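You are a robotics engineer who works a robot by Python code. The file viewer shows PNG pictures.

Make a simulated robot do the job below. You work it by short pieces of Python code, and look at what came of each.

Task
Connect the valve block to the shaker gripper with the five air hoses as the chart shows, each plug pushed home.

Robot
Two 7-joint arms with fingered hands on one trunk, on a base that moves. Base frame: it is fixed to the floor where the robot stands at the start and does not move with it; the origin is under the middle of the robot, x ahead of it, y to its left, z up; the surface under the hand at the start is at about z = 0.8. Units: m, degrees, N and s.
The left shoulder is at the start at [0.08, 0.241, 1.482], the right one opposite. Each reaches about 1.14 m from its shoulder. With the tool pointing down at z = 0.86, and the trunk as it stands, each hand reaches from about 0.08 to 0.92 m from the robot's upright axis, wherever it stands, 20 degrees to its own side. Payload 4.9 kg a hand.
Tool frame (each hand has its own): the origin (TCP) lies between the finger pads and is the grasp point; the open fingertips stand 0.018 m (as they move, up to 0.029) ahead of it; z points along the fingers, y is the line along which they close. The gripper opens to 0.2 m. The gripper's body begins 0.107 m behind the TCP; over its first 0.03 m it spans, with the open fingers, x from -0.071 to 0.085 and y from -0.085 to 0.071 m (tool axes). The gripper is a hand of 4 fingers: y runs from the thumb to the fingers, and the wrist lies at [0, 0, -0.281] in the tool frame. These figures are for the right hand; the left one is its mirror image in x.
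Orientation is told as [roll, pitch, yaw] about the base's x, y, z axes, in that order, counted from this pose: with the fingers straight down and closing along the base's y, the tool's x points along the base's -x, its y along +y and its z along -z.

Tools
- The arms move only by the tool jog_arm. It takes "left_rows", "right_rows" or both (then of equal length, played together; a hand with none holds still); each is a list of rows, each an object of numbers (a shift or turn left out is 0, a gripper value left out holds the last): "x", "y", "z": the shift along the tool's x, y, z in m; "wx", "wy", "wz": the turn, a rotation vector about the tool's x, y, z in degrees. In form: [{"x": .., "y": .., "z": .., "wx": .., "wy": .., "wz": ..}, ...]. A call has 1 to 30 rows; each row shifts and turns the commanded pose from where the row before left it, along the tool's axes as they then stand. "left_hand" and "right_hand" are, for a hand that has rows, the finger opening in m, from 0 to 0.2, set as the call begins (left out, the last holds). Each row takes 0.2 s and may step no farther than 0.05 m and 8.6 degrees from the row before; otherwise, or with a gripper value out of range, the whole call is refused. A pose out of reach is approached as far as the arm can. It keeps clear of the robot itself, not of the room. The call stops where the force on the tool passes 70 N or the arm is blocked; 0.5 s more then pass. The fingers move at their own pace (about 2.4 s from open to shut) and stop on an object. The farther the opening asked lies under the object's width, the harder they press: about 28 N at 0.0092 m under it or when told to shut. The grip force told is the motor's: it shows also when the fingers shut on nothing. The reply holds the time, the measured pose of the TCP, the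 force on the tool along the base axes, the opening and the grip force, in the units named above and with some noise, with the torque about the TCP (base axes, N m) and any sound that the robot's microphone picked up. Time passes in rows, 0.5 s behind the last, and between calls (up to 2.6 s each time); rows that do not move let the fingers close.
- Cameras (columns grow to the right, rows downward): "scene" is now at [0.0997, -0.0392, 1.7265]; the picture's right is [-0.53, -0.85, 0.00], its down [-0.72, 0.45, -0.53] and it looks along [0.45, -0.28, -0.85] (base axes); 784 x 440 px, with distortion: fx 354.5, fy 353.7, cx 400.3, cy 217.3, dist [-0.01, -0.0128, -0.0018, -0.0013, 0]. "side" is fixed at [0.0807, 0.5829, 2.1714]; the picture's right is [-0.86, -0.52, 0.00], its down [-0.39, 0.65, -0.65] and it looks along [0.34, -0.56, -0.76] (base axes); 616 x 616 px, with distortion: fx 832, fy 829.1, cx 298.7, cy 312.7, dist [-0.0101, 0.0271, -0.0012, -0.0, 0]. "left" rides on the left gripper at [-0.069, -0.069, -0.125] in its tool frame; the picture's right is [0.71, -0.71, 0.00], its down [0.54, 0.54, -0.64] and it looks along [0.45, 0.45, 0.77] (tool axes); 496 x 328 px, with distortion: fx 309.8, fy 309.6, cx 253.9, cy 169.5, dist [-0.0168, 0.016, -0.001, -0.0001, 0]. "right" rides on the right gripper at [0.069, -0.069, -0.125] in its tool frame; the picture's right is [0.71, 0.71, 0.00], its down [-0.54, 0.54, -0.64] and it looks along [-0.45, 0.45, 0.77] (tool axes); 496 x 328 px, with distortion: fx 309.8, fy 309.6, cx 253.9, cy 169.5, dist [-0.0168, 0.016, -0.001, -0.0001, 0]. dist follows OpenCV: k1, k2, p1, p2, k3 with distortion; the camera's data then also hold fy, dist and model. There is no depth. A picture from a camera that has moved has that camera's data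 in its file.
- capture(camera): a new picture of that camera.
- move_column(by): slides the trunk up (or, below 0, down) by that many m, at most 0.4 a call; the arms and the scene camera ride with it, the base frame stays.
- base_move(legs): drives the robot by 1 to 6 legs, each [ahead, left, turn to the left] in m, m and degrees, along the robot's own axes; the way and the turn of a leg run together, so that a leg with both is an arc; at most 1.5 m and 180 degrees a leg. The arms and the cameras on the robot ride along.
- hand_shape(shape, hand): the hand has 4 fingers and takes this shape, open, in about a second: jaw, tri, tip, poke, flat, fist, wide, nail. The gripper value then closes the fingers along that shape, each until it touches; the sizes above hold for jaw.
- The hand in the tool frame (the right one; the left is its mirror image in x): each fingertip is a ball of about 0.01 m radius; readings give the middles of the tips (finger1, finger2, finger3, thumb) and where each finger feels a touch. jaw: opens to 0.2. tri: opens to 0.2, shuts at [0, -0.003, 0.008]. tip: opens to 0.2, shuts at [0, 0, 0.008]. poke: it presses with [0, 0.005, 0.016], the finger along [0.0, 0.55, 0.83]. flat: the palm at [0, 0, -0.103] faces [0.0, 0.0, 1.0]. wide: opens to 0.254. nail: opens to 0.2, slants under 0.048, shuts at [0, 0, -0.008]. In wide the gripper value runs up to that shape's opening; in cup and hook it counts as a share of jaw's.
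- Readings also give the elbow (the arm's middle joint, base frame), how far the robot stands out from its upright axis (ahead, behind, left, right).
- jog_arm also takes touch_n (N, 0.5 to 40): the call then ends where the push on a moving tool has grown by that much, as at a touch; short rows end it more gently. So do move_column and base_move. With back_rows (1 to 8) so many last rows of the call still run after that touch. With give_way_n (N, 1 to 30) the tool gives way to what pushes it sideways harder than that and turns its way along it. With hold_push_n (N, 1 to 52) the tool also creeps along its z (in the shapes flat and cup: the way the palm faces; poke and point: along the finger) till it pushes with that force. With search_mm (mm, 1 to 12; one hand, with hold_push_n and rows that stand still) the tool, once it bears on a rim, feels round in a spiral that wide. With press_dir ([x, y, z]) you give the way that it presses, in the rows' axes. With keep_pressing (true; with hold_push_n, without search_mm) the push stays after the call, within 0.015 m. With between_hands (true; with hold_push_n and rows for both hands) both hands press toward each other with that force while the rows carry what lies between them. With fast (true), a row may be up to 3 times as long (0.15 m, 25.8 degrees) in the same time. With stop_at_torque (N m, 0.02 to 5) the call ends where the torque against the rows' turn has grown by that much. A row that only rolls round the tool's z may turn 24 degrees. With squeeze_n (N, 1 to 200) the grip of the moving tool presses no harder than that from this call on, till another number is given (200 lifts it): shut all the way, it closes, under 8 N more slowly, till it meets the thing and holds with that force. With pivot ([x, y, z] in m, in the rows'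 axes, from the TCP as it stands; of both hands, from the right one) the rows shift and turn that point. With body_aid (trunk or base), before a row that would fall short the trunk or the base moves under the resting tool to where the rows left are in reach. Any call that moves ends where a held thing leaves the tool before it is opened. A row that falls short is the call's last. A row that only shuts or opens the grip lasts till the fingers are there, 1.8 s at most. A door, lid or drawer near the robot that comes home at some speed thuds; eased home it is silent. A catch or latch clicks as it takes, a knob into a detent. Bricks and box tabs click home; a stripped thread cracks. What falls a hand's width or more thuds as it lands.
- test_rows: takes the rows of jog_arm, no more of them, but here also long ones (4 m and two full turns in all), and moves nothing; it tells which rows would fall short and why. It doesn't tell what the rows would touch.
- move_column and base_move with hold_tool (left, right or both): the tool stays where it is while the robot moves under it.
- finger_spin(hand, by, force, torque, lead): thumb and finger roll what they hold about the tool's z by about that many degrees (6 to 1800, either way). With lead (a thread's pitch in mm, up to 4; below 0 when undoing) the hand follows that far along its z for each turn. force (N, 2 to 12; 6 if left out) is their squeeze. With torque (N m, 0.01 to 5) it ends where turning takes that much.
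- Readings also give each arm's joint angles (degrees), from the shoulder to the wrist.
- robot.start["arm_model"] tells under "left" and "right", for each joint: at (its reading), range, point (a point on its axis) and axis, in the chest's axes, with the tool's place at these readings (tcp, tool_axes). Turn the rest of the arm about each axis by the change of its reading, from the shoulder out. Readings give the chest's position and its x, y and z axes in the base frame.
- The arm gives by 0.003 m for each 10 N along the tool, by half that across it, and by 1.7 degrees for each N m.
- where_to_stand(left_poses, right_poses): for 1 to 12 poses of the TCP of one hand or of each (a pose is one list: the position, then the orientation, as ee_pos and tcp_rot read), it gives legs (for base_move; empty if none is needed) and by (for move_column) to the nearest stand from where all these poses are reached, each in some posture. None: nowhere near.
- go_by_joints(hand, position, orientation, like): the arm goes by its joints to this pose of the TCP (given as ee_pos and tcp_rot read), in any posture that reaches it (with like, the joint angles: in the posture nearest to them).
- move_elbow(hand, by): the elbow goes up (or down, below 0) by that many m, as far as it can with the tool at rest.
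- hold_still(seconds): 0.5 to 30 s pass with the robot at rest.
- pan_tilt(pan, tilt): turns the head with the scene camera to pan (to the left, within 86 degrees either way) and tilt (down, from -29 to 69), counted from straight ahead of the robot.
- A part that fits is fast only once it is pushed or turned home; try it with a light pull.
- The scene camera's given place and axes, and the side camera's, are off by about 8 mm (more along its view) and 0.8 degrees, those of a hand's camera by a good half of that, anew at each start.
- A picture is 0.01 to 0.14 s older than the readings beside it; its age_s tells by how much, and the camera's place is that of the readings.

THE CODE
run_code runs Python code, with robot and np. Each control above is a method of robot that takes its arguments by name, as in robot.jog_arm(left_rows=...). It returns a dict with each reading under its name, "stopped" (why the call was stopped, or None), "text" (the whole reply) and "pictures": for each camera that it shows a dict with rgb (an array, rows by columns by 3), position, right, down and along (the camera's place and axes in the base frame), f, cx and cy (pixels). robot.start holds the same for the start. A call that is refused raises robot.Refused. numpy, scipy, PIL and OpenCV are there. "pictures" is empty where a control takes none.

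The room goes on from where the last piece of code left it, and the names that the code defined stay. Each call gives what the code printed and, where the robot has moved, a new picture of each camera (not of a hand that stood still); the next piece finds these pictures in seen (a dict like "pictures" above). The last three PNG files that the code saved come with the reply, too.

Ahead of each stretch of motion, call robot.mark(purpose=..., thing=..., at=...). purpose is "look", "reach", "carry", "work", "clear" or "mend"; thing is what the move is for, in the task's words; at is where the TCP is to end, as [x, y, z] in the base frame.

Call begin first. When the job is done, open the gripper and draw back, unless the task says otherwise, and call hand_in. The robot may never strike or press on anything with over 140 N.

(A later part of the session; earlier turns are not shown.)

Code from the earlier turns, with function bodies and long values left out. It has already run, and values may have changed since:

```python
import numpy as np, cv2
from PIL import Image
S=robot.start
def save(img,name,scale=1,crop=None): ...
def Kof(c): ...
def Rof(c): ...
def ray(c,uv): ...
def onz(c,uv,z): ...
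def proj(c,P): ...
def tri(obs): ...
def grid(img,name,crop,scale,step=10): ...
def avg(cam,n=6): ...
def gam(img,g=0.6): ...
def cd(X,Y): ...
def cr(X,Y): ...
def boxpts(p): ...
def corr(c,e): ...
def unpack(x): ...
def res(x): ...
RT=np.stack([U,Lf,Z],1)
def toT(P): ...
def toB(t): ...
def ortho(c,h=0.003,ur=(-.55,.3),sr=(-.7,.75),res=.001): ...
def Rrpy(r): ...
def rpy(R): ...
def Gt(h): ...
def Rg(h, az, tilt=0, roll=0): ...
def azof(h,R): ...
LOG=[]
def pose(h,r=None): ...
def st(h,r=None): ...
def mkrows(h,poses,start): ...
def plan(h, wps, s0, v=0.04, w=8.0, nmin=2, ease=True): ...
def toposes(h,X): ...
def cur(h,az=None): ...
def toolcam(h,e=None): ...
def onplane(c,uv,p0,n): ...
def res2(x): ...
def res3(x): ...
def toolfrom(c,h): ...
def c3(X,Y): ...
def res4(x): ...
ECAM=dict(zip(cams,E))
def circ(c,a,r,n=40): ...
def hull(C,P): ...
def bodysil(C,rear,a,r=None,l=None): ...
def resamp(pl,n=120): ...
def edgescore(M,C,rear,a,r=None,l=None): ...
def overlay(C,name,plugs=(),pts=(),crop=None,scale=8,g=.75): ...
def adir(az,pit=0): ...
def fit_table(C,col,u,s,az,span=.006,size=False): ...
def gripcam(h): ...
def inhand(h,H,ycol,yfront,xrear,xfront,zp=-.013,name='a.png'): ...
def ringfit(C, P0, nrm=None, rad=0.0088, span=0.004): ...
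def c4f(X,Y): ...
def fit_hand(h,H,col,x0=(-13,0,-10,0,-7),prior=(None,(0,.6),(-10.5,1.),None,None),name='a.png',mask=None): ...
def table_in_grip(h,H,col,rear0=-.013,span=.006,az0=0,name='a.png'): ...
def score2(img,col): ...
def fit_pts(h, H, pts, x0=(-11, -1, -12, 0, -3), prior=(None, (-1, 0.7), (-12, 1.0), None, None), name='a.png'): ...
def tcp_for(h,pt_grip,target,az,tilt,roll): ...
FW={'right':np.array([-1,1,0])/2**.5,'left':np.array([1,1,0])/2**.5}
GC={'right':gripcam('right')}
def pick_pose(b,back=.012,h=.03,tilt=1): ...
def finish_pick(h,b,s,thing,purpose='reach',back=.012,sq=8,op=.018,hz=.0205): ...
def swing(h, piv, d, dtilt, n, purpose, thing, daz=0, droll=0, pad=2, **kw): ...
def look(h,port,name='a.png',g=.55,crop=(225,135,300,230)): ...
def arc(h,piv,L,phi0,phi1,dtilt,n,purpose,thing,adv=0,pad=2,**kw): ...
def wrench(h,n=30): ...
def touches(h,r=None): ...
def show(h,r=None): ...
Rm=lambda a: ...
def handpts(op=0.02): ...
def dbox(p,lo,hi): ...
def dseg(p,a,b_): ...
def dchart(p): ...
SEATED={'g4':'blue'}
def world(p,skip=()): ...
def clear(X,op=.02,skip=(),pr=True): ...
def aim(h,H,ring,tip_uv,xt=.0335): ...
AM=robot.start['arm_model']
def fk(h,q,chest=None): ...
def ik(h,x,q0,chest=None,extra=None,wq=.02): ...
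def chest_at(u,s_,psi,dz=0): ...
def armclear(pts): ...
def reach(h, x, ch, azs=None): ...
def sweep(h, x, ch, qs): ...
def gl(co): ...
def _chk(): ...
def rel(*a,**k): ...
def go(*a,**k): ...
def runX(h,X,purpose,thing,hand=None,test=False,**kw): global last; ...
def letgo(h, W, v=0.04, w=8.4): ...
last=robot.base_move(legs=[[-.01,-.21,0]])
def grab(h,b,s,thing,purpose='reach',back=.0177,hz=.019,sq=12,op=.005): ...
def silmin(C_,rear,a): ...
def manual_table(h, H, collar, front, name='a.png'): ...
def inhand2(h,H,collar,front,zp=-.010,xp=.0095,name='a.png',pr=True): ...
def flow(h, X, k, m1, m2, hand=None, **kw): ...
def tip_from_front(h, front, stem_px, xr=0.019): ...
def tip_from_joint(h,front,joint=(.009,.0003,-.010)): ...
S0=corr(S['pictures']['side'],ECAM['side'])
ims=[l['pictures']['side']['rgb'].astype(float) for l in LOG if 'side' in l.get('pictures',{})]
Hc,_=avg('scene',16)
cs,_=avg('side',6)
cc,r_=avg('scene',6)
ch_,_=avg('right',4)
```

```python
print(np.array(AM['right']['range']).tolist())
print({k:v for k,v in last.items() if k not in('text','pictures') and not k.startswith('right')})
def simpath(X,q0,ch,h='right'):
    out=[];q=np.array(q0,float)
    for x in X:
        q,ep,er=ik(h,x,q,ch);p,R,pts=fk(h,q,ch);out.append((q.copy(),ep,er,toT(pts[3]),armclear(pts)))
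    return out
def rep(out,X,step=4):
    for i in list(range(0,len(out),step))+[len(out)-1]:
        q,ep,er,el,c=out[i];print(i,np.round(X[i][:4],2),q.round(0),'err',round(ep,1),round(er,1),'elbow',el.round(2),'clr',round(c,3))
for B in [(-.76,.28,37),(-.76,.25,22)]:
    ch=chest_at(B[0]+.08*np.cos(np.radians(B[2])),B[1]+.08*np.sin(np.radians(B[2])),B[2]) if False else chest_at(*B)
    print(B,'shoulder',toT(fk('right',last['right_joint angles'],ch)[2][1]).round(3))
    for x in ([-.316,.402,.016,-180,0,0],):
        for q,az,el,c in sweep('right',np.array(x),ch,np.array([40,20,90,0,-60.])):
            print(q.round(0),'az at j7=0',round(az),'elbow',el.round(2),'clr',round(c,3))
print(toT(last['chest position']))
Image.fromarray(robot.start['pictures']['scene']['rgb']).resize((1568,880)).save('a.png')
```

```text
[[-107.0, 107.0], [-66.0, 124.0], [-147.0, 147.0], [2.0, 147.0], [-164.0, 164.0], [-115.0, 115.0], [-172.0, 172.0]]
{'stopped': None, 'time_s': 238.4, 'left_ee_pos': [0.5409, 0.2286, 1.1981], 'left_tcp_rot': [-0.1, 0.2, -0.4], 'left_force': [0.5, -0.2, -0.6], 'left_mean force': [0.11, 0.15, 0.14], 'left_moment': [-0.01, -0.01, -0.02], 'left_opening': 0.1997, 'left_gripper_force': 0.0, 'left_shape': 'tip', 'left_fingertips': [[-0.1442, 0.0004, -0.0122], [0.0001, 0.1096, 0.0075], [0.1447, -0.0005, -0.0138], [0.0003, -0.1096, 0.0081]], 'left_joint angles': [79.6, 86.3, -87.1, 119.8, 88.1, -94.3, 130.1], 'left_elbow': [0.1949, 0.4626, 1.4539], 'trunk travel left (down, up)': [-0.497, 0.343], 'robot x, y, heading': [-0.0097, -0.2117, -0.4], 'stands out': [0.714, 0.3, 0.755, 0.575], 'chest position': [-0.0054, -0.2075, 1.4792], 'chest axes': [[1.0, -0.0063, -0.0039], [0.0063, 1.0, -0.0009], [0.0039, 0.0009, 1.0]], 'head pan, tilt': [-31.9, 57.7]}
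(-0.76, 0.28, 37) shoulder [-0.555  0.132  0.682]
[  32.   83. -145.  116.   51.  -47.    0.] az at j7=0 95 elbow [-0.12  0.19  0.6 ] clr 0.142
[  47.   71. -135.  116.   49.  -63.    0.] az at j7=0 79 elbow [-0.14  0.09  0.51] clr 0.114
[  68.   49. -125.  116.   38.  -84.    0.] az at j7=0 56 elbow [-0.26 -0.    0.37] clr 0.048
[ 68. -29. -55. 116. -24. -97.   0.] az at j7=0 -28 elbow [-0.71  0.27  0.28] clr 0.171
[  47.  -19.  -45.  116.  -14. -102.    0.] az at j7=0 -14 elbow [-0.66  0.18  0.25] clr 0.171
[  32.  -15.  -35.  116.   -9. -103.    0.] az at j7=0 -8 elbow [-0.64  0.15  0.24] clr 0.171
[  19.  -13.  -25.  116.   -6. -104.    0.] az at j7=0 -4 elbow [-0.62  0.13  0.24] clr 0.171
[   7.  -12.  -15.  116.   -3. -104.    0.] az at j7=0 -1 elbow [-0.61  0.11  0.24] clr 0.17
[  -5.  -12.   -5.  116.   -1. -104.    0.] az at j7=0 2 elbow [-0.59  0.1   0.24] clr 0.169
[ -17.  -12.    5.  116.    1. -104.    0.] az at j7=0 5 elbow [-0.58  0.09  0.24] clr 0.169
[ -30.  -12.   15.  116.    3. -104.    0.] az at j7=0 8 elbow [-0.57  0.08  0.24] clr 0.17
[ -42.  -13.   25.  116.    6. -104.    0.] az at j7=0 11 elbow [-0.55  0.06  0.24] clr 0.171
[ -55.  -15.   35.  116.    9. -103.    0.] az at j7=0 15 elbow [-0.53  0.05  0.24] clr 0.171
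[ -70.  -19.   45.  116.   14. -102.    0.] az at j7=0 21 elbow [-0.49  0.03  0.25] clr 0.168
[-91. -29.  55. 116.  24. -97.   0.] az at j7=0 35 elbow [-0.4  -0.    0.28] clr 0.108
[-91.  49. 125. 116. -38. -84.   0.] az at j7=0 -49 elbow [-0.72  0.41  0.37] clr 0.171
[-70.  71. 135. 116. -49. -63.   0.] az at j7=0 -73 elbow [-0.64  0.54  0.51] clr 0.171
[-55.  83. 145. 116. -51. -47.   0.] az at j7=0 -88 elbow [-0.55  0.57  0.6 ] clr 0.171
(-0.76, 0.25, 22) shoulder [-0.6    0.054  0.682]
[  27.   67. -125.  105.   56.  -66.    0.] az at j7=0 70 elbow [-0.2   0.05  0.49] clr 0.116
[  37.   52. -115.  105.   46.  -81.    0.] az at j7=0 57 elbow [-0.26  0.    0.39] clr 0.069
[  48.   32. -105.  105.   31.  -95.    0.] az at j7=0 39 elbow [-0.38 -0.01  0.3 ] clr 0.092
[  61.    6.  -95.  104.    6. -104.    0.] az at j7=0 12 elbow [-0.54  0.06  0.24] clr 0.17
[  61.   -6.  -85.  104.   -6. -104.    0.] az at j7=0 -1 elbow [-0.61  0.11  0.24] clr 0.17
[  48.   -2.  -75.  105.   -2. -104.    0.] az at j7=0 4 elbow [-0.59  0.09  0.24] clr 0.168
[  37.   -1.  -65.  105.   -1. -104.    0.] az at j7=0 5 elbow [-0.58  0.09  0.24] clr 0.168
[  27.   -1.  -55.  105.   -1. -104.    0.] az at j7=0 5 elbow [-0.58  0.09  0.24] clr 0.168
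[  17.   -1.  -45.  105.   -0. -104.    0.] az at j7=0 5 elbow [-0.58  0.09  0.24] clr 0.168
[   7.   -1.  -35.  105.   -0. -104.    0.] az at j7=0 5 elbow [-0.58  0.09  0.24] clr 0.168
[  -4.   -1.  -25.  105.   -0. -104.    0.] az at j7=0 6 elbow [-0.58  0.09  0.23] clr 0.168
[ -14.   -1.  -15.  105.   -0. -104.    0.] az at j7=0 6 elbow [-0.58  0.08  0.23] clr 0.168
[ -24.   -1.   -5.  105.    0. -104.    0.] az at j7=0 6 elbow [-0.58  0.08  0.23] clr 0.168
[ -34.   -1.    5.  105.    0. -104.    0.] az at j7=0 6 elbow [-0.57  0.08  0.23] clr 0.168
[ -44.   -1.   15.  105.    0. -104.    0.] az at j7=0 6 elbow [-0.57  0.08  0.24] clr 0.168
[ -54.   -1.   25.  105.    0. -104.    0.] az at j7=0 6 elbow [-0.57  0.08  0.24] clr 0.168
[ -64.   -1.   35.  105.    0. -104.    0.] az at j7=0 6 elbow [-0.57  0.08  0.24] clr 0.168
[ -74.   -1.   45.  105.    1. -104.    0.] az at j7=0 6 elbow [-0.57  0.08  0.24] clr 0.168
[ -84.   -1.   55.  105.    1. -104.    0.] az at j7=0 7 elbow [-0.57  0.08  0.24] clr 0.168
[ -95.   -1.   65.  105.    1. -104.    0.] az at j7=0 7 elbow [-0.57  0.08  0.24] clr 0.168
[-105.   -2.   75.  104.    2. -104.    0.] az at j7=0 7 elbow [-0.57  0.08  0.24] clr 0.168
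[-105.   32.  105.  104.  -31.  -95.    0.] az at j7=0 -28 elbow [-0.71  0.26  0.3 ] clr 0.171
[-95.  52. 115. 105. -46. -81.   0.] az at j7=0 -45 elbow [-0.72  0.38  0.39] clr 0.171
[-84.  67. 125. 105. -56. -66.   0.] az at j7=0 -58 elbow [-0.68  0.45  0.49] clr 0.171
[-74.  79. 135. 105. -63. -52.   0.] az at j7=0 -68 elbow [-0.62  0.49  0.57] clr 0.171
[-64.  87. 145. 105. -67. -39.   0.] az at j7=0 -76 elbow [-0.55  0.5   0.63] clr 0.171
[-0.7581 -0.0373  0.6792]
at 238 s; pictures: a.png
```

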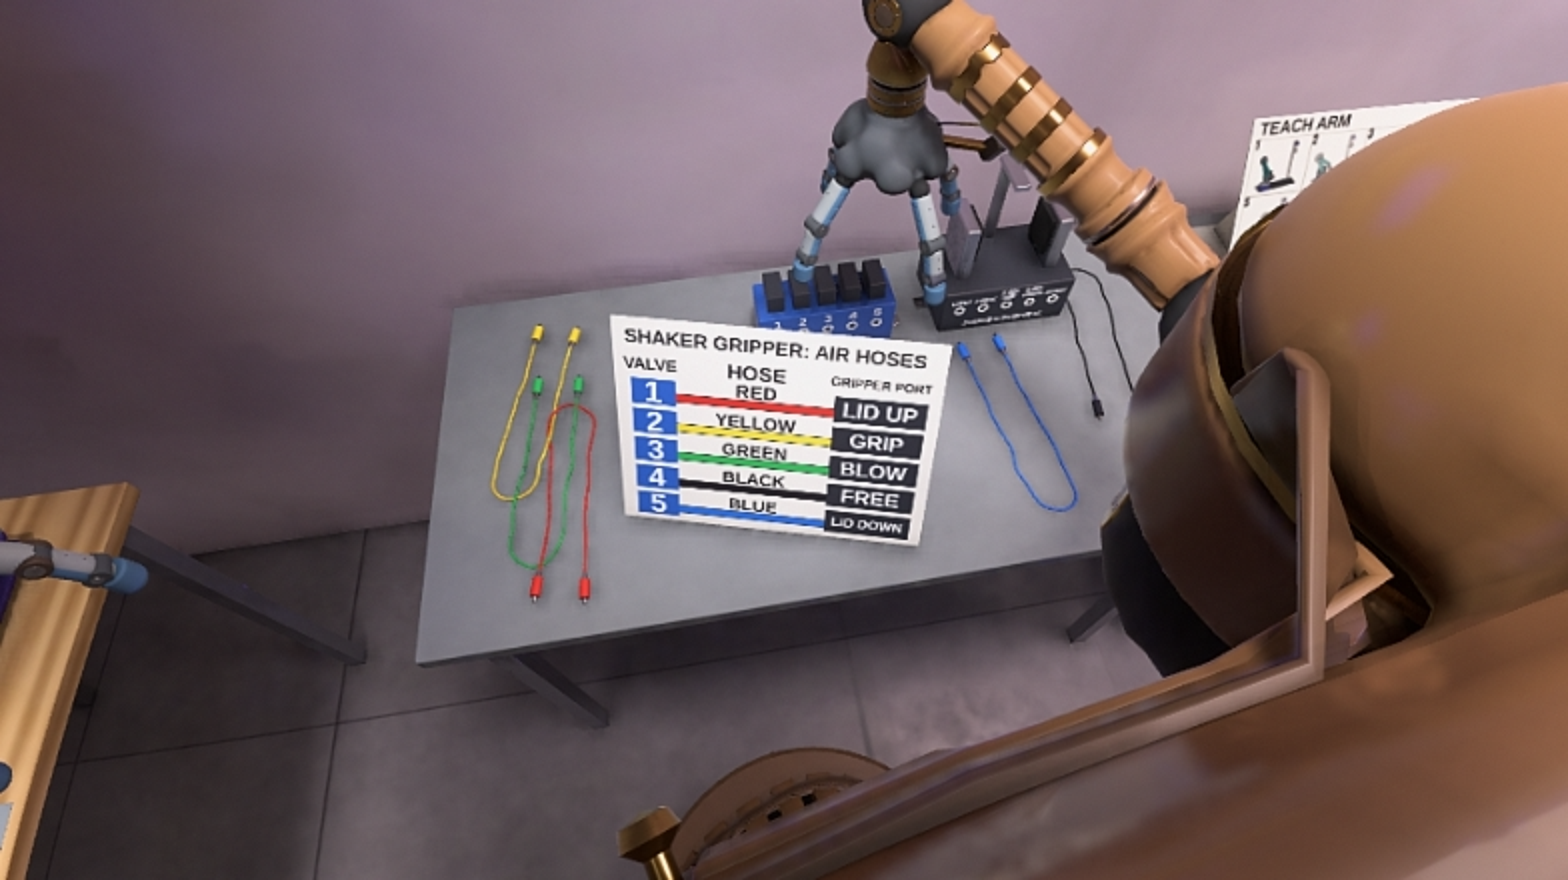

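```python
print(np.array(AM['left']['range']).tolist(), FW, ECAM.keys(), GC.keys())
print(ECAM)
print(st('left'))
p,R,pts=fk('left',last['left_joint angles']);print(p,toT(pts[1]))
B=(-.761,-.043,-20);ch=chest_at(*B)
print(B,'shoulder',toT(fk('left',last['left_joint angles'],ch)[2][1]).round(3))
for x in ([-.316,.402,.016,-180,0,0],[-.068,.0745,.07,0,4,0],[.075,.474,.016,0,0,0],[-.05,-.386,.063,0,8,0]):
    print(x)
    for q,az,el,c in sweep('left',np.array(x),ch,np.array([40,20,90,0,-60.])):
        if q[2]<-40: print(q.round(0),'az at j7=0',round(az),'elbow',el.round(2),'clr',round(c,3))
```

```text
[[-107.0, 107.0], [-66.0, 124.0], [-147.0, 147.0], [2.0, 147.0], [-164.0, 164.0], [-115.0, 115.0], [-172.0, 172.0]] {'right': array([-0.7071,  0.7071,  0.    ]), 'left': array([0.7071, 0.7071, 0.    ])} dict_keys(['scene', 'side', 'right']) dict_keys(['right'])
{'scene': array([-0.0033, -0.0005, -0.0116, -0.0108, -0.0035,  0.0023]), 'side': array([ 0.0007, -0.001 , -0.0037,  0.0019,  0.0026, -0.0027]), 'right': array([-0.0032, -0.001 , -0.0073, -0.0009, -0.0059, -0.0001])}
[ -0.4149   0.5717   0.3981 156.6      0.0707   0.2121]
[0.5356 0.2284 1.2014] [-0.7774  0.214   0.6792]
(-0.761, -0.043, -20) shoulder [-0.608  0.158  0.683]
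[-0.316, 0.402, 0.016, -180, 0, 0]
[ 101.   85. -145.  113.   54.  -45.    0.] az at j7=0 -5 elbow [-0.52  0.59  0.61] clr 0.171
[-0.068, 0.0745, 0.07, 0, 4, 0]
[  41.   95. -145.   99.   80.  -34.    0.] az at j7=0 -38 elbow [-0.18  0.29  0.69] clr 0.077
[  49.   88. -135.   99.   74.  -45.    0.] az at j7=0 -34 elbow [-0.2   0.35  0.64] clr 0.077
[  56.   80. -125.   99.   67.  -57.    0.] az at j7=0 -29 elbow [-0.24  0.39  0.58] clr 0.077
[  63.   69. -115.   99.   60.  -69.    0.] az at j7=0 -22 elbow [-0.28  0.41  0.5 ] clr 0.069
[  68.   56. -105.   99.   51.  -81.    0.] az at j7=0 -13 elbow [-0.33  0.4   0.43] clr 0.055
[ 71.  44. -95.  99.  41. -90.   0.] az at j7=0 -4 elbow [-0.38  0.37  0.36] clr 0.036
[ 71.  33. -85.  99.  31. -97.   0.] az at j7=0 5 elbow [-0.42  0.32  0.31] clr 0.025
[  68.   25.  -75.   99.   23. -101.    0.] az at j7=0 13 elbow [-0.44  0.28  0.28] clr 0.018
[  63.   20.  -65.   99.   17. -103.    0.] az at j7=0 19 elbow [-0.46  0.24  0.27] clr 0.015
[  56.   16.  -55.   99.   13. -104.    0.] az at j7=0 23 elbow [-0.47  0.22  0.26] clr 0.013
[  49.   14.  -45.   99.    9. -105.    0.] az at j7=0 27 elbow [-0.47  0.2   0.26] clr 0.012
[0.075, 0.474, 0.016, 0, 0, 0]
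[  55.   76. -145.   34.  133.  -50.    0.] az at j7=0 55 elbow [-0.25  0.38  0.54] clr 0.115
[  58.   74. -135.   34.  121.  -52.    0.] az at j7=0 53 elbow [-0.26  0.39  0.53] clr 0.115
[  60.   72. -125.   34.  109.  -56.    0.] az at j7=0 51 elbow [-0.27  0.4   0.52] clr 0.115
[  62.   69. -115.   34.   98.  -59.    0.] az at j7=0 50 elbow [-0.28  0.4   0.51] clr 0.115
[  63.   66. -105.   34.   88.  -62.    0.] az at j7=0 50 elbow [-0.28  0.4   0.49] clr 0.115
[ 63.  63. -95.  34.  78. -65.   0.] az at j7=0 50 elbow [-0.29  0.4   0.48] clr 0.115
[ 63.  60. -85.  34.  68. -68.   0.] az at j7=0 51 elbow [-0.3   0.39  0.46] clr 0.115
[ 63.  57. -75.  34.  59. -71.   0.] az at j7=0 53 elbow [-0.3   0.39  0.45] clr 0.115
[ 62.  55. -65.  34.  50. -74.   0.] az at j7=0 54 elbow [-0.3   0.38  0.44] clr 0.113
[ 60.  52. -55.  34.  42. -76.   0.] az at j7=0 57 elbow [-0.3   0.37  0.43] clr 0.105
[ 58.  50. -45.  34.  34. -77.   0.] az at j7=0 59 elbow [-0.3   0.36  0.42] clr 0.097
[-0.05, -0.386, 0.063, 0, 8, 0]
[ -10.   80. -135.   45.  108.  -50.    0.] az at j7=0 -30 elbow [-0.24 -0.08  0.58] clr 0.152
[  -7.   77. -125.   45.   97.  -54.    0.] az at j7=0 -32 elbow [-0.24 -0.07  0.56] clr 0.152
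[  -5.   73. -115.   45.   87.  -59.    0.] az at j7=0 -32 elbow [-0.24 -0.05  0.54] clr 0.152
[  -3.   69. -105.   45.   77.  -63.    0.] az at j7=0 -31 elbow [-0.24 -0.04  0.52] clr 0.147
[ -2.  65. -95.  45.  67. -67.   0.] az at j7=0 -30 elbow [-0.25 -0.04  0.49] clr 0.13
[ -2.  61. -85.  45.  58. -71.   0.] az at j7=0 -28 elbow [-0.26 -0.03  0.47] clr 0.114
[ -3.  58. -75.  45.  49. -74.   0.] az at j7=0 -25 elbow [-0.27 -0.03  0.45] clr 0.099
[ -5.  54. -65.  45.  41. -77.   0.] az at j7=0 -22 elbow [-0.28 -0.03  0.44] clr 0.087
[ -7.  51. -55.  45.  33. -79.   0.] az at j7=0 -19 elbow [-0.3  -0.04  0.42] clr 0.077
[-10.  49. -45.  45.  25. -81.   0.] az at j7=0 -16 elbow [-0.31 -0.04  0.41] clr 0.071
at 238 s; pictures: none, as the robot has not moved
```

```python
Wccw=[[-.30,.42,.05,-165],[-.22,.45,.07,-140],[-.10,.45,.07,-110],[-.035,.36,.07,-95],[-.04,.22,.07,-90],[-.058,.11,.07,-55],[-.068,.0745,.072,0,3]]
for B,dz in [((-.76,.42,30),0),((-.76,.42,30),.1),((-.76,.46,20),0)]:
    ch=chest_at(*B,dz);x0=np.array([-.316,.402,.016,-174,0,0])
    print('=====',B,dz,toT(fk('right',last['right_joint angles'],ch)[2][1]).round(3))
    L=[(q,az,el,c) for q,az,el,c in sweep('right',x0,ch,np.array([40,20,90,0,-60.])) if -146<q[2]<-40]
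    for q,az,el,c in L: print(q.round(0),'az0',round(az),'elbow',el.round(2),'clr',round(c,3))
    ok=[l for l in L if l[1]<=-6]
    if not ok: continue
    q=ok[0][0].copy()
    for sg in (1,-1):
        q[6]=sg*(-174-ok[0][1]);p,R,_=fk('right',q,ch)
        if abs((azof('right',R)[0]+174+180)%360-180)<2: break
    X=plan('right',Wccw,x0,.02,6);rep(simpath(X,q,ch),X)
cl,_=avg('left',4);Image.fromarray(gam(cl['rgb'],.8)).resize((992,656),Image.BICUBIC).save('a.png')
c_=robot.start['pictures']['scene']
for uv in [(68,243),(10,439),(0,250)]: print(toT(onz(corr(c_,ECAM['scene']),uv,.8)).round(2))
```

```text
===== (-0.76, 0.42, 30) 0 [-0.575  0.248  0.682]
[  52.   78. -145.  122.   43.  -56.    0.] az0 77 elbow [-0.17  0.11  0.55] clr 0.136
[  76.   58. -135.  122.   38.  -77.    0.] az0 51 elbow [-0.3   0.01  0.42] clr 0.112
[ 76. -38. -45. 122. -26. -93.   0.] az0 -55 elbow [-0.73  0.45  0.31] clr 0.171
0 [  -0.31    0.41    0.02 -172.63] [ 76. -38. -46. 123. -26. -94. 119.] err 0.0 0.0 elbow [-0.73  0.45  0.31] clr 0.175
4 [  -0.27    0.44    0.06 -153.42] [  78.  -28.  -58.  121.  -24. -105.  109.] err 0.0 0.0 elbow [-0.68  0.41  0.28] clr 0.178
8 [  -0.19    0.45    0.07 -131.98] [  93.  -12.  -81.  113.  -13. -111.  101.] err 0.0 0.0 elbow [-0.58  0.35  0.24] clr 0.148
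12 [  -0.11    0.45    0.07 -112.6 ] [ 105.  -13.  -90.  110.  -13. -100.   78.] err 7.9 9.7 elbow [-0.56  0.36  0.25] clr 0.127
16 [ -0.05   0.41   0.07 -99.44] [105.  -3. -90. 109.  -3. -91.  68.] err 14.8 18.0 elbow [-0.54  0.28  0.24] clr 0.07
20 [ -0.04   0.33   0.07 -93.63] [  73.   26.  -70.   96.   25. -104.   79.] err 0.0 0.0 elbow [-0.4   0.14  0.29] clr 0.017
24 [ -0.04   0.25   0.07 -91.57] [  84.   25.  -72.   97.   25. -105.   69.] err 0.0 0.0 elbow [-0.42  0.11  0.28] clr 0.015
28 [ -0.05   0.17   0.07 -81.12] [  94.   27.  -75.   98.   27. -104.   52.] err 0.0 0.0 elbow [-0.44  0.08  0.29] clr 0.016
32 [ -0.06   0.11   0.07 -57.52] [ 102.   32.  -82.   98.   32. -101.   27.] err 0.0 0.0 elbow [-0.46  0.03  0.31] clr 0.021
36 [ -0.06   0.09   0.07 -33.8 ] [ 105.   31.  -80.   98.   30. -102.   -0.] err 0.0 0.0 elbow [-0.47  0.03  0.3 ] clr 0.02
40 [ -0.07   0.08   0.07 -10.13] [ 105.   24.  -73.   99.   23. -104.  -32.] err 0.0 0.0 elbow [-0.49  0.08  0.28] clr 0.015
43 [-0.07  0.07  0.07 -0.  ] [ 105.   22.  -71.  100.   21. -103.  -45.] err 0.0 0.0 elbow [-0.49  0.09  0.27] clr 0.015
===== (-0.76, 0.42, 30) 0.1 [-0.575  0.248  0.782]
[  58.   63. -145.  108.   38.  -56.    0.] az0 66 elbow [-0.22  0.09  0.55] clr 0.15
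===== (-0.76, 0.46, 20) 0 [-0.607  0.259  0.682]
[  42.   80. -145.  120.   46.  -52.    0.] az0 74 elbow [-0.2   0.12  0.57] clr 0.15
[  61.   65. -135.  120.   43.  -70.    0.] az0 53 elbow [-0.29  0.03  0.47] clr 0.14
[ 61. -29. -45. 120. -20. -98.   0.] az0 -47 elbow [-0.73  0.41  0.28] clr 0.171
0 [  -0.31    0.41    0.02 -172.63] [ 60. -28. -46. 120. -20. -99. 126.] err 0.0 0.0 elbow [-0.73  0.4   0.27] clr 0.175
4 [  -0.27    0.44    0.06 -153.42] [  61.  -16.  -57.  118.  -14. -109.  119.] err 0.0 0.0 elbow [-0.66  0.35  0.25] clr 0.178
8 [  -0.19    0.45    0.07 -131.98] [  57.    5.  -65.  109.    5. -111.  117.] err 0.0 0.0 elbow [-0.54  0.26  0.24] clr 0.144
12 [  -0.11    0.45    0.07 -112.6 ] [  49.   20.  -64.   98.   19. -107.  106.] err 0.0 0.0 elbow [-0.44  0.21  0.27] clr 0.089
16 [ -0.05   0.41   0.07 -99.44] [  50.   28.  -63.   90.   25. -103.   91.] err 0.0 0.0 elbow [-0.39  0.18  0.3 ] clr 0.039
20 [ -0.04   0.33   0.07 -93.63] [  58.   29.  -65.   90.   26. -102.   78.] err 0.0 0.0 elbow [-0.4   0.15  0.3 ] clr 0.021
24 [ -0.04   0.25   0.07 -91.57] [  68.   28.  -66.   92.   26. -103.   68.] err 0.0 0.0 elbow [-0.43  0.12  0.3 ] clr 0.018
28 [ -0.05   0.17   0.07 -81.12] [  77.   29.  -69.   92.   28. -102.   51.] err 0.0 0.0 elbow [-0.45  0.08  0.3 ] clr 0.019
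32 [ -0.06   0.11   0.07 -57.52] [  86.   33.  -75.   92.   33. -100.   25.] err 0.0 0.0 elbow [-0.46  0.04  0.31] clr 0.023
36 [ -0.06   0.09   0.07 -33.8 ] [ 90.  37. -81.  92.  37. -97.   3.] err 0.0 0.0 elbow [-0.47  0.01  0.33] clr 0.028
40 [ -0.07   0.08   0.07 -10.13] [ 94.  41. -87.  94.  41. -93. -18.] err 0.0 0.0 elbow [-0.48 -0.01  0.35] clr 0.034
43 [-0.07  0.07  0.07 -0.  ] [ 95.  43. -89.  94.  42. -91. -27.] err 0.0 0.0 elbow [-0.49 -0.02  0.36] clr 0.037
[-0.08  1.07  0.  ]
[-0.61  1.07  0.  ]
[-0.07  1.28  0.  ]
at 238 s; pictures: a.png
```

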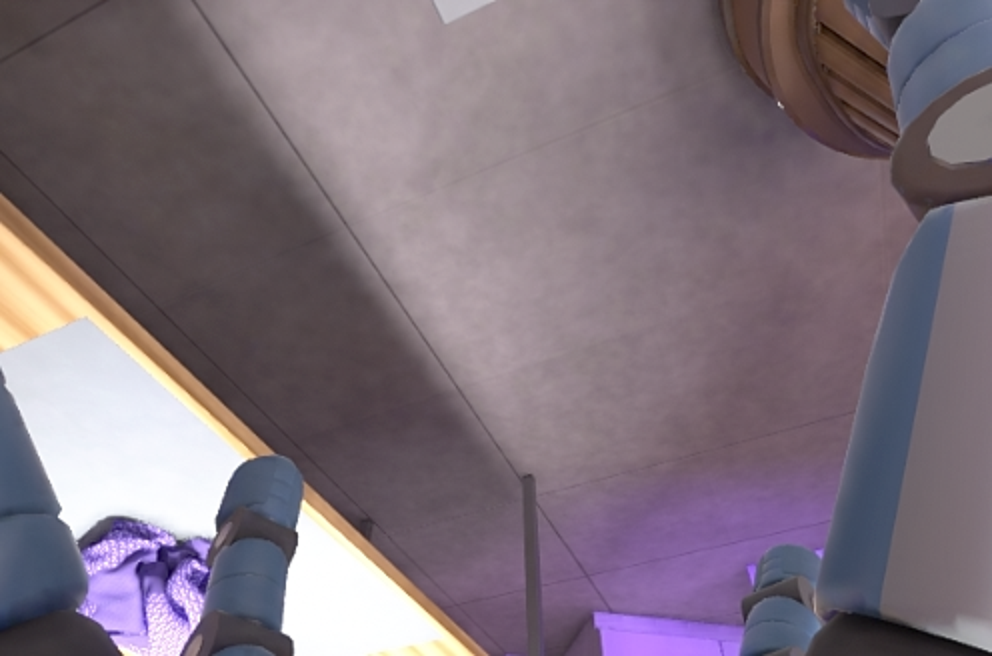

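```python
def setj7(h,q,ch,az):
    q=q.copy();q[6]=0;a0=azof(h,fk(h,q,ch)[1])[0];q[6]=10;a1=azof(h,fk(h,q,ch)[1])[0]
    q[6]=np.sign((a1-a0+180)%360-180)*(az-a0);return q
Wg3=Wccw[:5]+[[-.06,.05,.09,-90],[-.08,-.2,.09,-80],[-.075,-.28,.08,-30],[-.068,-.3056,.072,0,4]]
for B,dz in [((-.76,.05,-10),0),((-.76,.09,-20),0),((-.76,.09,-20),-.05)]:
    ch=chest_at(*B,dz);x0=np.array([-.316,.402,.016,-176,0,0])
    print('=====',B,dz,toT(fk('left',last['left_joint angles'],ch)[2][1]).round(3))
    L=[(q,az,el,c) for q,az,el,c in sweep('left',x0,ch,np.array([40,20,90,0,-60.])) if -146<q[2]<-90]
    for q,az,el,c in L: print(q.round(0),'az0',round(az),'elbow',el.round(2),'clr',round(c,3))
    ok=[l for l in L if l[1]<=-10]
    if not ok: continue
    q=setj7('left',ok[0][0],ch,-176)
    X=plan('left',Wccw,x0,.02,6);rep(simpath(X,q,ch,'left'),X,6)
    X=plan('left',Wg3,x0,.02,6);rep(simpath(X,q,ch,'left')[24:],X[24:],6)
```

```text
===== (-0.76, 0.05, -10) 0 [-0.645  0.274  0.683]
[  76.   83. -145.  117.   50.  -48.    0.] az0 -26 elbow [-0.44  0.66  0.59] clr 0.171
[  91.   70. -135.  117.   48.  -64.    0.] az0 -9 elbow [-0.55  0.67  0.5 ] clr 0.171
0 [  -0.31    0.41    0.02 -174.2 ] [  76.   83. -144.  117.   51.  -49. -150.] err 0.0 0.0 elbow [-0.45  0.67  0.6 ] clr 0.175
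6 [  -0.23    0.45    0.07 -143.03] [  79.   85. -133.  111.   66.  -53. -136.] err 0.0 0.0 elbow [-0.46  0.68  0.61] clr 0.167
12 [  -0.11    0.45    0.07 -112.88] [  71.   79. -124.   93.   76.  -58. -118.] err 0.0 0.0 elbow [-0.4   0.64  0.58] clr 0.133
18 [ -0.04   0.37   0.07 -95.81] [  59.   76. -118.   83.   78.  -61. -100.] err 0.0 0.0 elbow [-0.33  0.57  0.56] clr 0.094
24 [ -0.04   0.25   0.07 -91.59] [  50.   74. -116.   85.   75.  -64.  -84.] err 0.0 0.0 elbow [-0.29  0.52  0.54] clr 0.072
30 [ -0.05   0.14   0.07 -69.52] [  40.   71. -112.   84.   71.  -68.  -53.] err 0.0 0.0 elbow [-0.27  0.45  0.52] clr 0.079
36 [ -0.06   0.09   0.07 -33.87] [  37.   66. -107.   85.   67.  -72.  -14.] err 0.0 0.0 elbow [-0.27  0.42  0.49] clr 0.076
42 [-0.07  0.07  0.07 -1.69] [  38.   62. -104.   87.   60.  -75.   20.] err 0.0 0.0 elbow [-0.28  0.42  0.47] clr 0.069
43 [-0.07  0.07  0.07 -0.  ] [  38.   62. -104.   87.   60.  -75.   21.] err 0.0 0.0 elbow [-0.28  0.42  0.47] clr 0.068
0 [ -0.04   0.25   0.07 -90.33] [  50.   74. -116.   85.   75.  -64.  -83.] err 0.0 0.0 elbow [-0.29  0.52  0.54] clr 0.072
6 [ -0.05   0.13   0.08 -90.  ] [  39.   73. -113.   85.   74.  -67.  -73.] err 0.0 0.0 elbow [-0.26  0.45  0.54] clr 0.09
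12 [ -0.06   0.02   0.09 -89.82] [  27.   72. -110.   81.   74.  -69.  -65.] err 0.0 0.0 elbow [-0.23  0.36  0.53] clr 0.109
18 [ -0.07  -0.1    0.09 -86.73] [  13.   70. -105.   70.   76.  -70.  -59.] err 0.0 0.0 elbow [-0.23  0.25  0.52] clr 0.119
24 [ -0.08  -0.22   0.09 -75.26] [ -5.  69. -99.  51.  79. -70. -51.] err 0.0 0.0 elbow [-0.25  0.13  0.52] clr 0.127
30 [ -0.08  -0.27   0.08 -39.6 ] [-17.  68. -94.  32.  82. -69. -23.] err 0.0 0.0 elbow [-0.29  0.05  0.51] clr 0.123
36 [-0.07 -0.3   0.07 -5.01] [-30.  67. -91.  11.  84. -65.   3.] err 0.6 0.7 elbow [-0.35 -0.02  0.51] clr 0.122
38 [-0.07 -0.31  0.07 -0.  ] [-30.  67. -91.  11.  83. -64.   9.] err 0.9 1.0 elbow [-0.36 -0.03  0.51] clr 0.122
===== (-0.76, 0.09, -20) 0 [-0.607  0.291  0.683]
[  91.   79. -145.  121.   44.  -54.    0.] az0 -26 elbow [-0.45  0.69  0.56] clr 0.171
0 [  -0.31    0.41    0.02 -174.2 ] [  92.   79. -144.  122.   45.  -54. -149.] err 0.0 0.0 elbow [-0.45  0.7   0.57] clr 0.175
6 [  -0.23    0.45    0.07 -143.03] [  95.   80. -132.  116.   59.  -59. -135.] err 0.0 0.0 elbow [-0.46  0.7   0.58] clr 0.167
12 [  -0.11    0.45    0.07 -112.88] [  87.   74. -120.  100.   67.  -65. -116.] err 0.0 0.0 elbow [-0.41  0.67  0.54] clr 0.133
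18 [ -0.04   0.37   0.07 -95.81] [  75.   70. -113.   90.   68.  -69.  -97.] err 0.0 0.0 elbow [-0.34  0.61  0.52] clr 0.094
24 [ -0.04   0.25   0.07 -91.59] [  65.   67. -111.   91.   65.  -72.  -82.] err 0.0 0.0 elbow [-0.29  0.55  0.5 ] clr 0.065
30 [ -0.05   0.14   0.07 -69.52] [  54.   62. -105.   90.   61.  -77.  -51.] err 0.0 0.0 elbow [-0.26  0.48  0.46] clr 0.067
36 [ -0.06   0.09   0.07 -33.87] [ 51.  55. -99.  90.  55. -83. -15.] err 0.0 0.0 elbow [-0.27  0.44  0.42] clr 0.057
42 [-0.07  0.07  0.07 -1.69] [ 51.  50. -94.  92.  47. -87.  17.] err 0.0 0.0 elbow [-0.3   0.43  0.39] clr 0.047
43 [-0.07  0.07  0.07 -0.  ] [ 51.  49. -94.  92.  47. -87.  18.] err 0.0 0.0 elbow [-0.3   0.43  0.39] clr 0.046
0 [ -0.04   0.25   0.07 -90.33] [  65.   67. -110.   91.   65.  -72.  -80.] err 0.0 0.0 elbow [-0.29  0.55  0.49] clr 0.065
6 [ -0.05   0.13   0.08 -90.  ] [  53.   65. -107.   91.   64.  -75.  -70.] err 0.0 0.0 elbow [-0.25  0.48  0.48] clr 0.082
12 [ -0.06   0.02   0.09 -89.82] [  40.   64. -102.   86.   64.  -77.  -62.] err 0.0 0.0 elbow [-0.22  0.39  0.48] clr 0.096
18 [ -0.07  -0.1    0.09 -86.73] [ 24.  63. -97.  75.  65. -77. -56.] err 0.0 0.0 elbow [-0.21  0.28  0.48] clr 0.105
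24 [ -0.08  -0.22   0.09 -75.26] [  6.  64. -90.  56.  68. -76. -47.] err 0.0 0.0 elbow [-0.23  0.15  0.49] clr 0.118
30 [ -0.08  -0.27   0.08 -39.6 ] [ -6.  64. -84.  40.  69. -74. -17.] err 0.0 0.0 elbow [-0.26  0.08  0.49] clr 0.118
36 [-0.07 -0.3   0.07 -5.01] [-15.  65. -81.  27.  68. -70.  14.] err 0.0 0.0 elbow [-0.3   0.03  0.5 ] clr 0.116
38 [-0.07 -0.31  0.07 -0.  ] [-16.  65. -81.  25.  67. -69.  19.] err 0.0 0.0 elbow [-0.3   0.02  0.5 ] clr 0.115
===== (-0.76, 0.09, -20) -0.05 [-0.607  0.291  0.633]
[  88.   87. -145.  127.   47.  -52.    0.] az0 -31 elbow [-0.42  0.69  0.57] clr 0.171
[ 105.   73. -135.  127.   46.  -69.    0.] az0 -13 elbow [-0.54  0.7   0.47] clr 0.171
0 [  -0.31    0.41    0.02 -174.2 ] [  89.   87. -144.  128.   48.  -52. -144.] err 0.0 0.0 elbow [-0.42  0.7   0.58] clr 0.175
6 [  -0.23    0.45    0.07 -143.03] [  92.   90. -133.  121.   65.  -55. -130.] err 0.0 0.0 elbow [-0.44  0.71  0.6 ] clr 0.167
12 [  -0.11    0.45    0.07 -112.88] [  84.   85. -123.  105.   75.  -60. -112.] err 0.0 0.0 elbow [-0.38  0.68  0.57] clr 0.133
18 [ -0.04   0.37   0.07 -95.81] [  73.   81. -118.   95.   77.  -64.  -93.] err 0.0 0.0 elbow [-0.31  0.62  0.54] clr 0.094
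24 [ -0.04   0.25   0.07 -91.59] [  62.   78. -115.   96.   74.  -67.  -77.] err 0.0 0.0 elbow [-0.26  0.56  0.52] clr 0.071
30 [ -0.05   0.14   0.07 -69.52] [  52.   74. -111.   95.   71.  -72.  -46.] err 0.0 0.0 elbow [-0.23  0.49  0.49] clr 0.077
36 [ -0.06   0.09   0.07 -33.87] [  49.   69. -107.   95.   67.  -76.   -7.] err 0.0 0.0 elbow [-0.23  0.46  0.46] clr 0.07
42 [-0.07  0.07  0.07 -1.69] [  49.   65. -103.   97.   60.  -80.   26.] err 0.0 0.0 elbow [-0.24  0.45  0.43] clr 0.06
43 [-0.07  0.07  0.07 -0.  ] [  49.   64. -103.   97.   60.  -81.   28.] err 0.0 0.0 elbow [-0.24  0.45  0.43] clr 0.06
0 [ -0.04   0.25   0.07 -90.33] [  63.   78. -115.   96.   74.  -67.  -76.] err 0.0 0.0 elbow [-0.26  0.56  0.52] clr 0.07
6 [ -0.05   0.13   0.08 -90.  ] [  51.   76. -112.   95.   73.  -70.  -65.] err 0.0 0.0 elbow [-0.22  0.48  0.51] clr 0.089
12 [ -0.06   0.02   0.09 -89.82] [  39.   75. -108.   91.   74.  -73.  -58.] err 0.0 0.0 elbow [-0.19  0.39  0.51] clr 0.107
18 [ -0.07  -0.1    0.09 -86.73] [  24.   73. -104.   80.   76.  -74.  -51.] err 0.0 0.0 elbow [-0.18  0.28  0.5 ] clr 0.117
24 [ -0.08  -0.22   0.09 -75.26] [  7.  72. -99.  62.  78. -74. -42.] err 0.0 0.0 elbow [-0.2   0.16  0.49] clr 0.124
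30 [ -0.08  -0.27   0.08 -39.6 ] [ -2.  71. -95.  49.  79. -74. -12.] err 0.0 0.0 elbow [-0.23  0.1   0.48] clr 0.118
36 [-0.07 -0.3   0.07 -5.01] [ -8.  70. -93.  39.  77. -72.  21.] err 0.0 0.0 elbow [-0.26  0.05  0.48] clr 0.111
38 [-0.07 -0.31  0.07 -0.  ] [ -9.  70. -93.  38.  76. -71.  26.] err 0.0 0.0 elbow [-0.26  0.05  0.48] clr 0.109
at 238 s; pictures: none, as the robot has not moved
```

```python
X=letgo('right',[[-.066,-.065,.115,0,4],[-.10,-.17,.18,-5,0],[-.22,-.26,.22,-10,0],[-.32,-.30,.23,-15,0]])
print(len(X));clear(X,.024,skip=('v4',))
out=simpath(X,last['right_joint angles'],None);rep(out,X,3)
print(runX('right',X,'','',test=True))
```

```text
18
{'valve': (np.float64(12.1), 'FRmiddle', 0), 'chart': (np.float64(17.1), 'cam', 6), 'v5': (np.float64(10.7), 'FRdistal', 0)}
0 [-0.05 -0.05  0.06  1.3 ] [ 59.  43. -93.  96.  36. -88.  12.] err 0.0 0.0 elbow [-0.33 -0.39  0.35] clr 0.062
3 [-0.06 -0.05  0.07  1.3 ] [ 60.  43. -94.  99.  35. -90.  13.] err 0.0 0.0 elbow [-0.34 -0.39  0.35] clr 0.063
6 [-0.07 -0.09  0.14 -1.41] [  64.   46.  -88.  104.   45. -100.   13.] err 0.0 0.0 elbow [-0.33 -0.42  0.37] clr 0.129
9 [-0.11 -0.18  0.19 -5.69] [  78.   47.  -90.  114.   50. -107.   13.] err 0.0 0.0 elbow [-0.38 -0.48  0.38] clr 0.192
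12 [-0.2  -0.25  0.22 -8.99] [  95.   47.  -97.  129.   51. -111.   15.] err 0.0 0.0 elbow [-0.47 -0.53  0.37] clr 0.228
15 [ -0.29  -0.29   0.23 -13.43] [ 105.   69. -113.  142.   60.  -93.   31.] err 0.0 0.0 elbow [-0.51 -0.64  0.51] clr 0.266
17 [ -0.32  -0.3    0.23 -15.  ] [ 105.   78. -118.  145.   62.  -85.   36.] err 1.1 1.1 elbow [-0.51 -0.66  0.57] clr 0.279
every row is in reach
right fingertips at the last pose, as now bent (base frame): [[0.301, -0.604, 1.023], [0.31, -0.613, 1.026], [0.302, -0.622, 1.026], [0.292, -0.616, 1.024]]
at 238 s; pictures: scene, side
```

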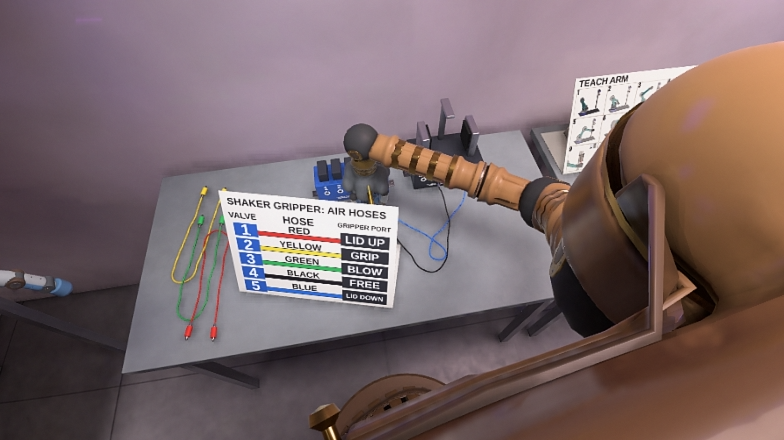

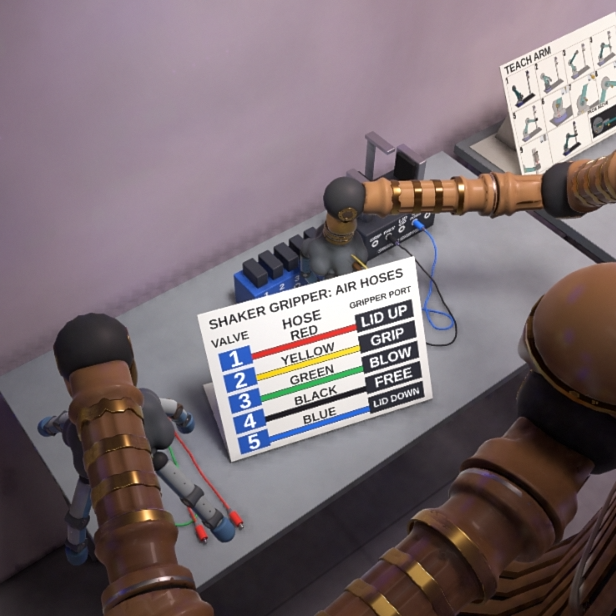

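```python
X=letgo('right',[[-.060,-.065,.115,0,2],[-.085,-.17,.18,-3,0],[-.21,-.27,.22,-8,0]])
print(len(X));clear(X,.024,skip=('v4',))
r=runX('right',X,'clear','black hose',hand=.024)
HR,_=avg('right',8);Image.fromarray(gam(HR['rgb'],.8)).resize((992,656),Image.BICUBIC).save('a.png');RREF=r
```

```text
15
{'valve': (np.float64(12.1), 'FRmiddle', 0), 'chart': (np.float64(27.0), 'cam', 5), 'v5': (np.float64(10.7), 'FRdistal', 0)}
right T [-0.2123 -0.2703  0.2183 -7.4997 -0.2121  0.0707] F(T) [-0.3  0.4 -0.7]  M [-0.01 -0.03  0.  ] open 0.0241 grip 0.1
  j [95.5, 66.5, -106.4, 132.0, 62.0, -94.2, 23.0] elbow [-0.449 -0.612  0.491] stopped None t 243.1 
  tips [[-15.9, 15.8, -7.4], [15.1, 15.2, -8.4], [16.5, -16.2, -9.0], [-15.8, -15.8, -8.2]]
  touch [None, None, None, None]
at 243 s; pictures: scene, right, side, a.png
```

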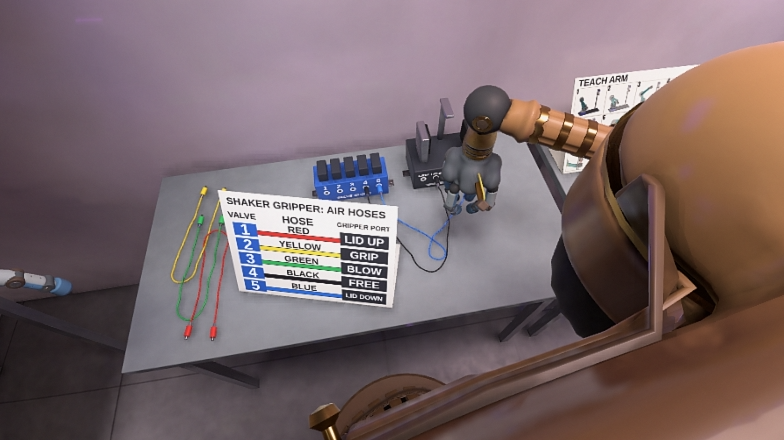

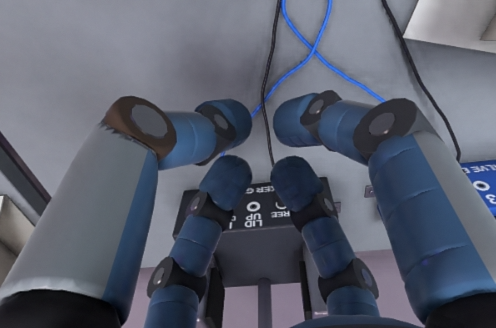

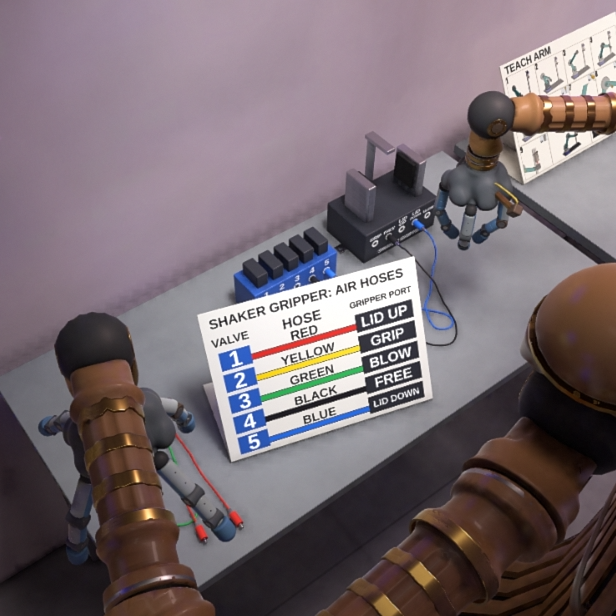

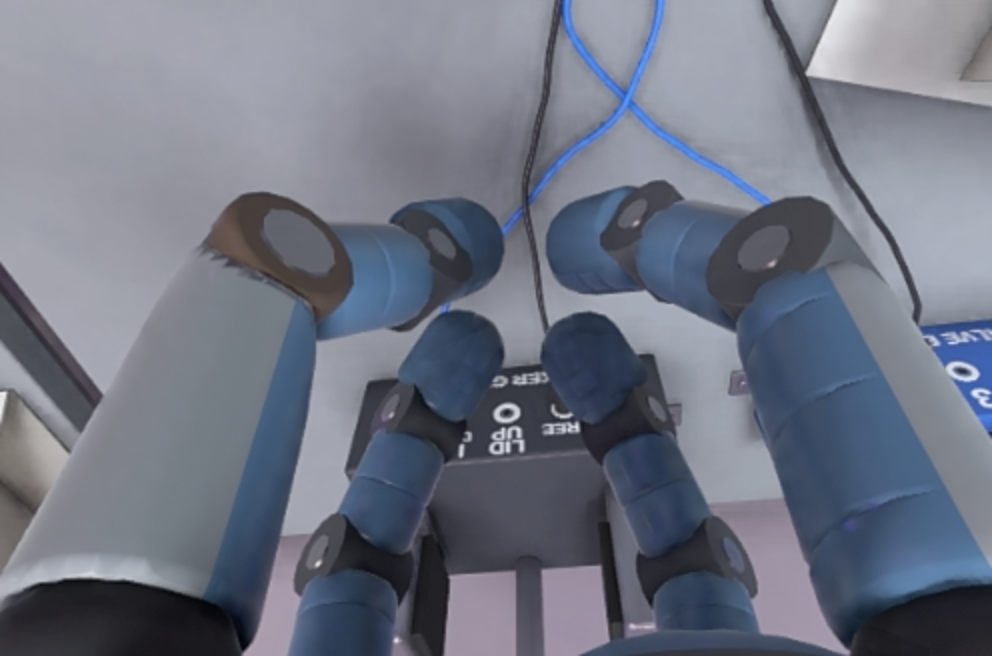

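```python
robot.mark(purpose='reach',thing='red hose',at=[float(a) for a in toB([-.10,.29,.40])])
last=robot.base_move(legs=[[.005,.085,-40]]);LOG.append(last)
print(last['stopped'],last['robot x, y, heading'],toT(last['chest position']).round(3))
last=robot.pan_tilt(pan=32,tilt=55);LOG.append(last)
last=robot.hand_shape(shape='jaw',hand='left');LOG.append(last)
show('left');print(st('right').round(3))
cs,_=avg('side',8);cc,_=avg('scene',6);HL0,_=avg('left',6)
Image.fromarray(cs['rgb']).resize((1232,1232),Image.BICUBIC).save('a.png')
Image.fromarray(cc['rgb']).resize((1568,880),Image.BICUBIC).save('b.png')
Image.fromarray(HL0['rgb']).resize((1488,984),Image.BICUBIC).save('c.png')
```

```text
None [0.0247, -0.1301, -41.1] [-0.756  0.045  0.679]
left T [ -0.0981   0.2831   0.3994 115.9      0.0707   0.0707] F(T) [-0.5 -0.5 -0.1]  M [ 0.04  0.01 -0.02] open 0.1991 grip 0.1
  j [79.4, 86.3, -87.1, 119.5, 88.2, -94.3, 130.0] elbow [-0.352  0.615  0.651] stopped None t 248.2 
  tips [[-78.0, -79.1, -7.3], [77.6, -77.4, -7.5], [78.1, 77.9, -7.3], [-77.3, 77.7, -8.1]]
  touch [None, None, None, None]
[ -0.491  -0.488   0.219 -48.1    -0.212   0.071]
at 248 s; pictures: scene, right, left, side, a.png, b.png, c.png
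```

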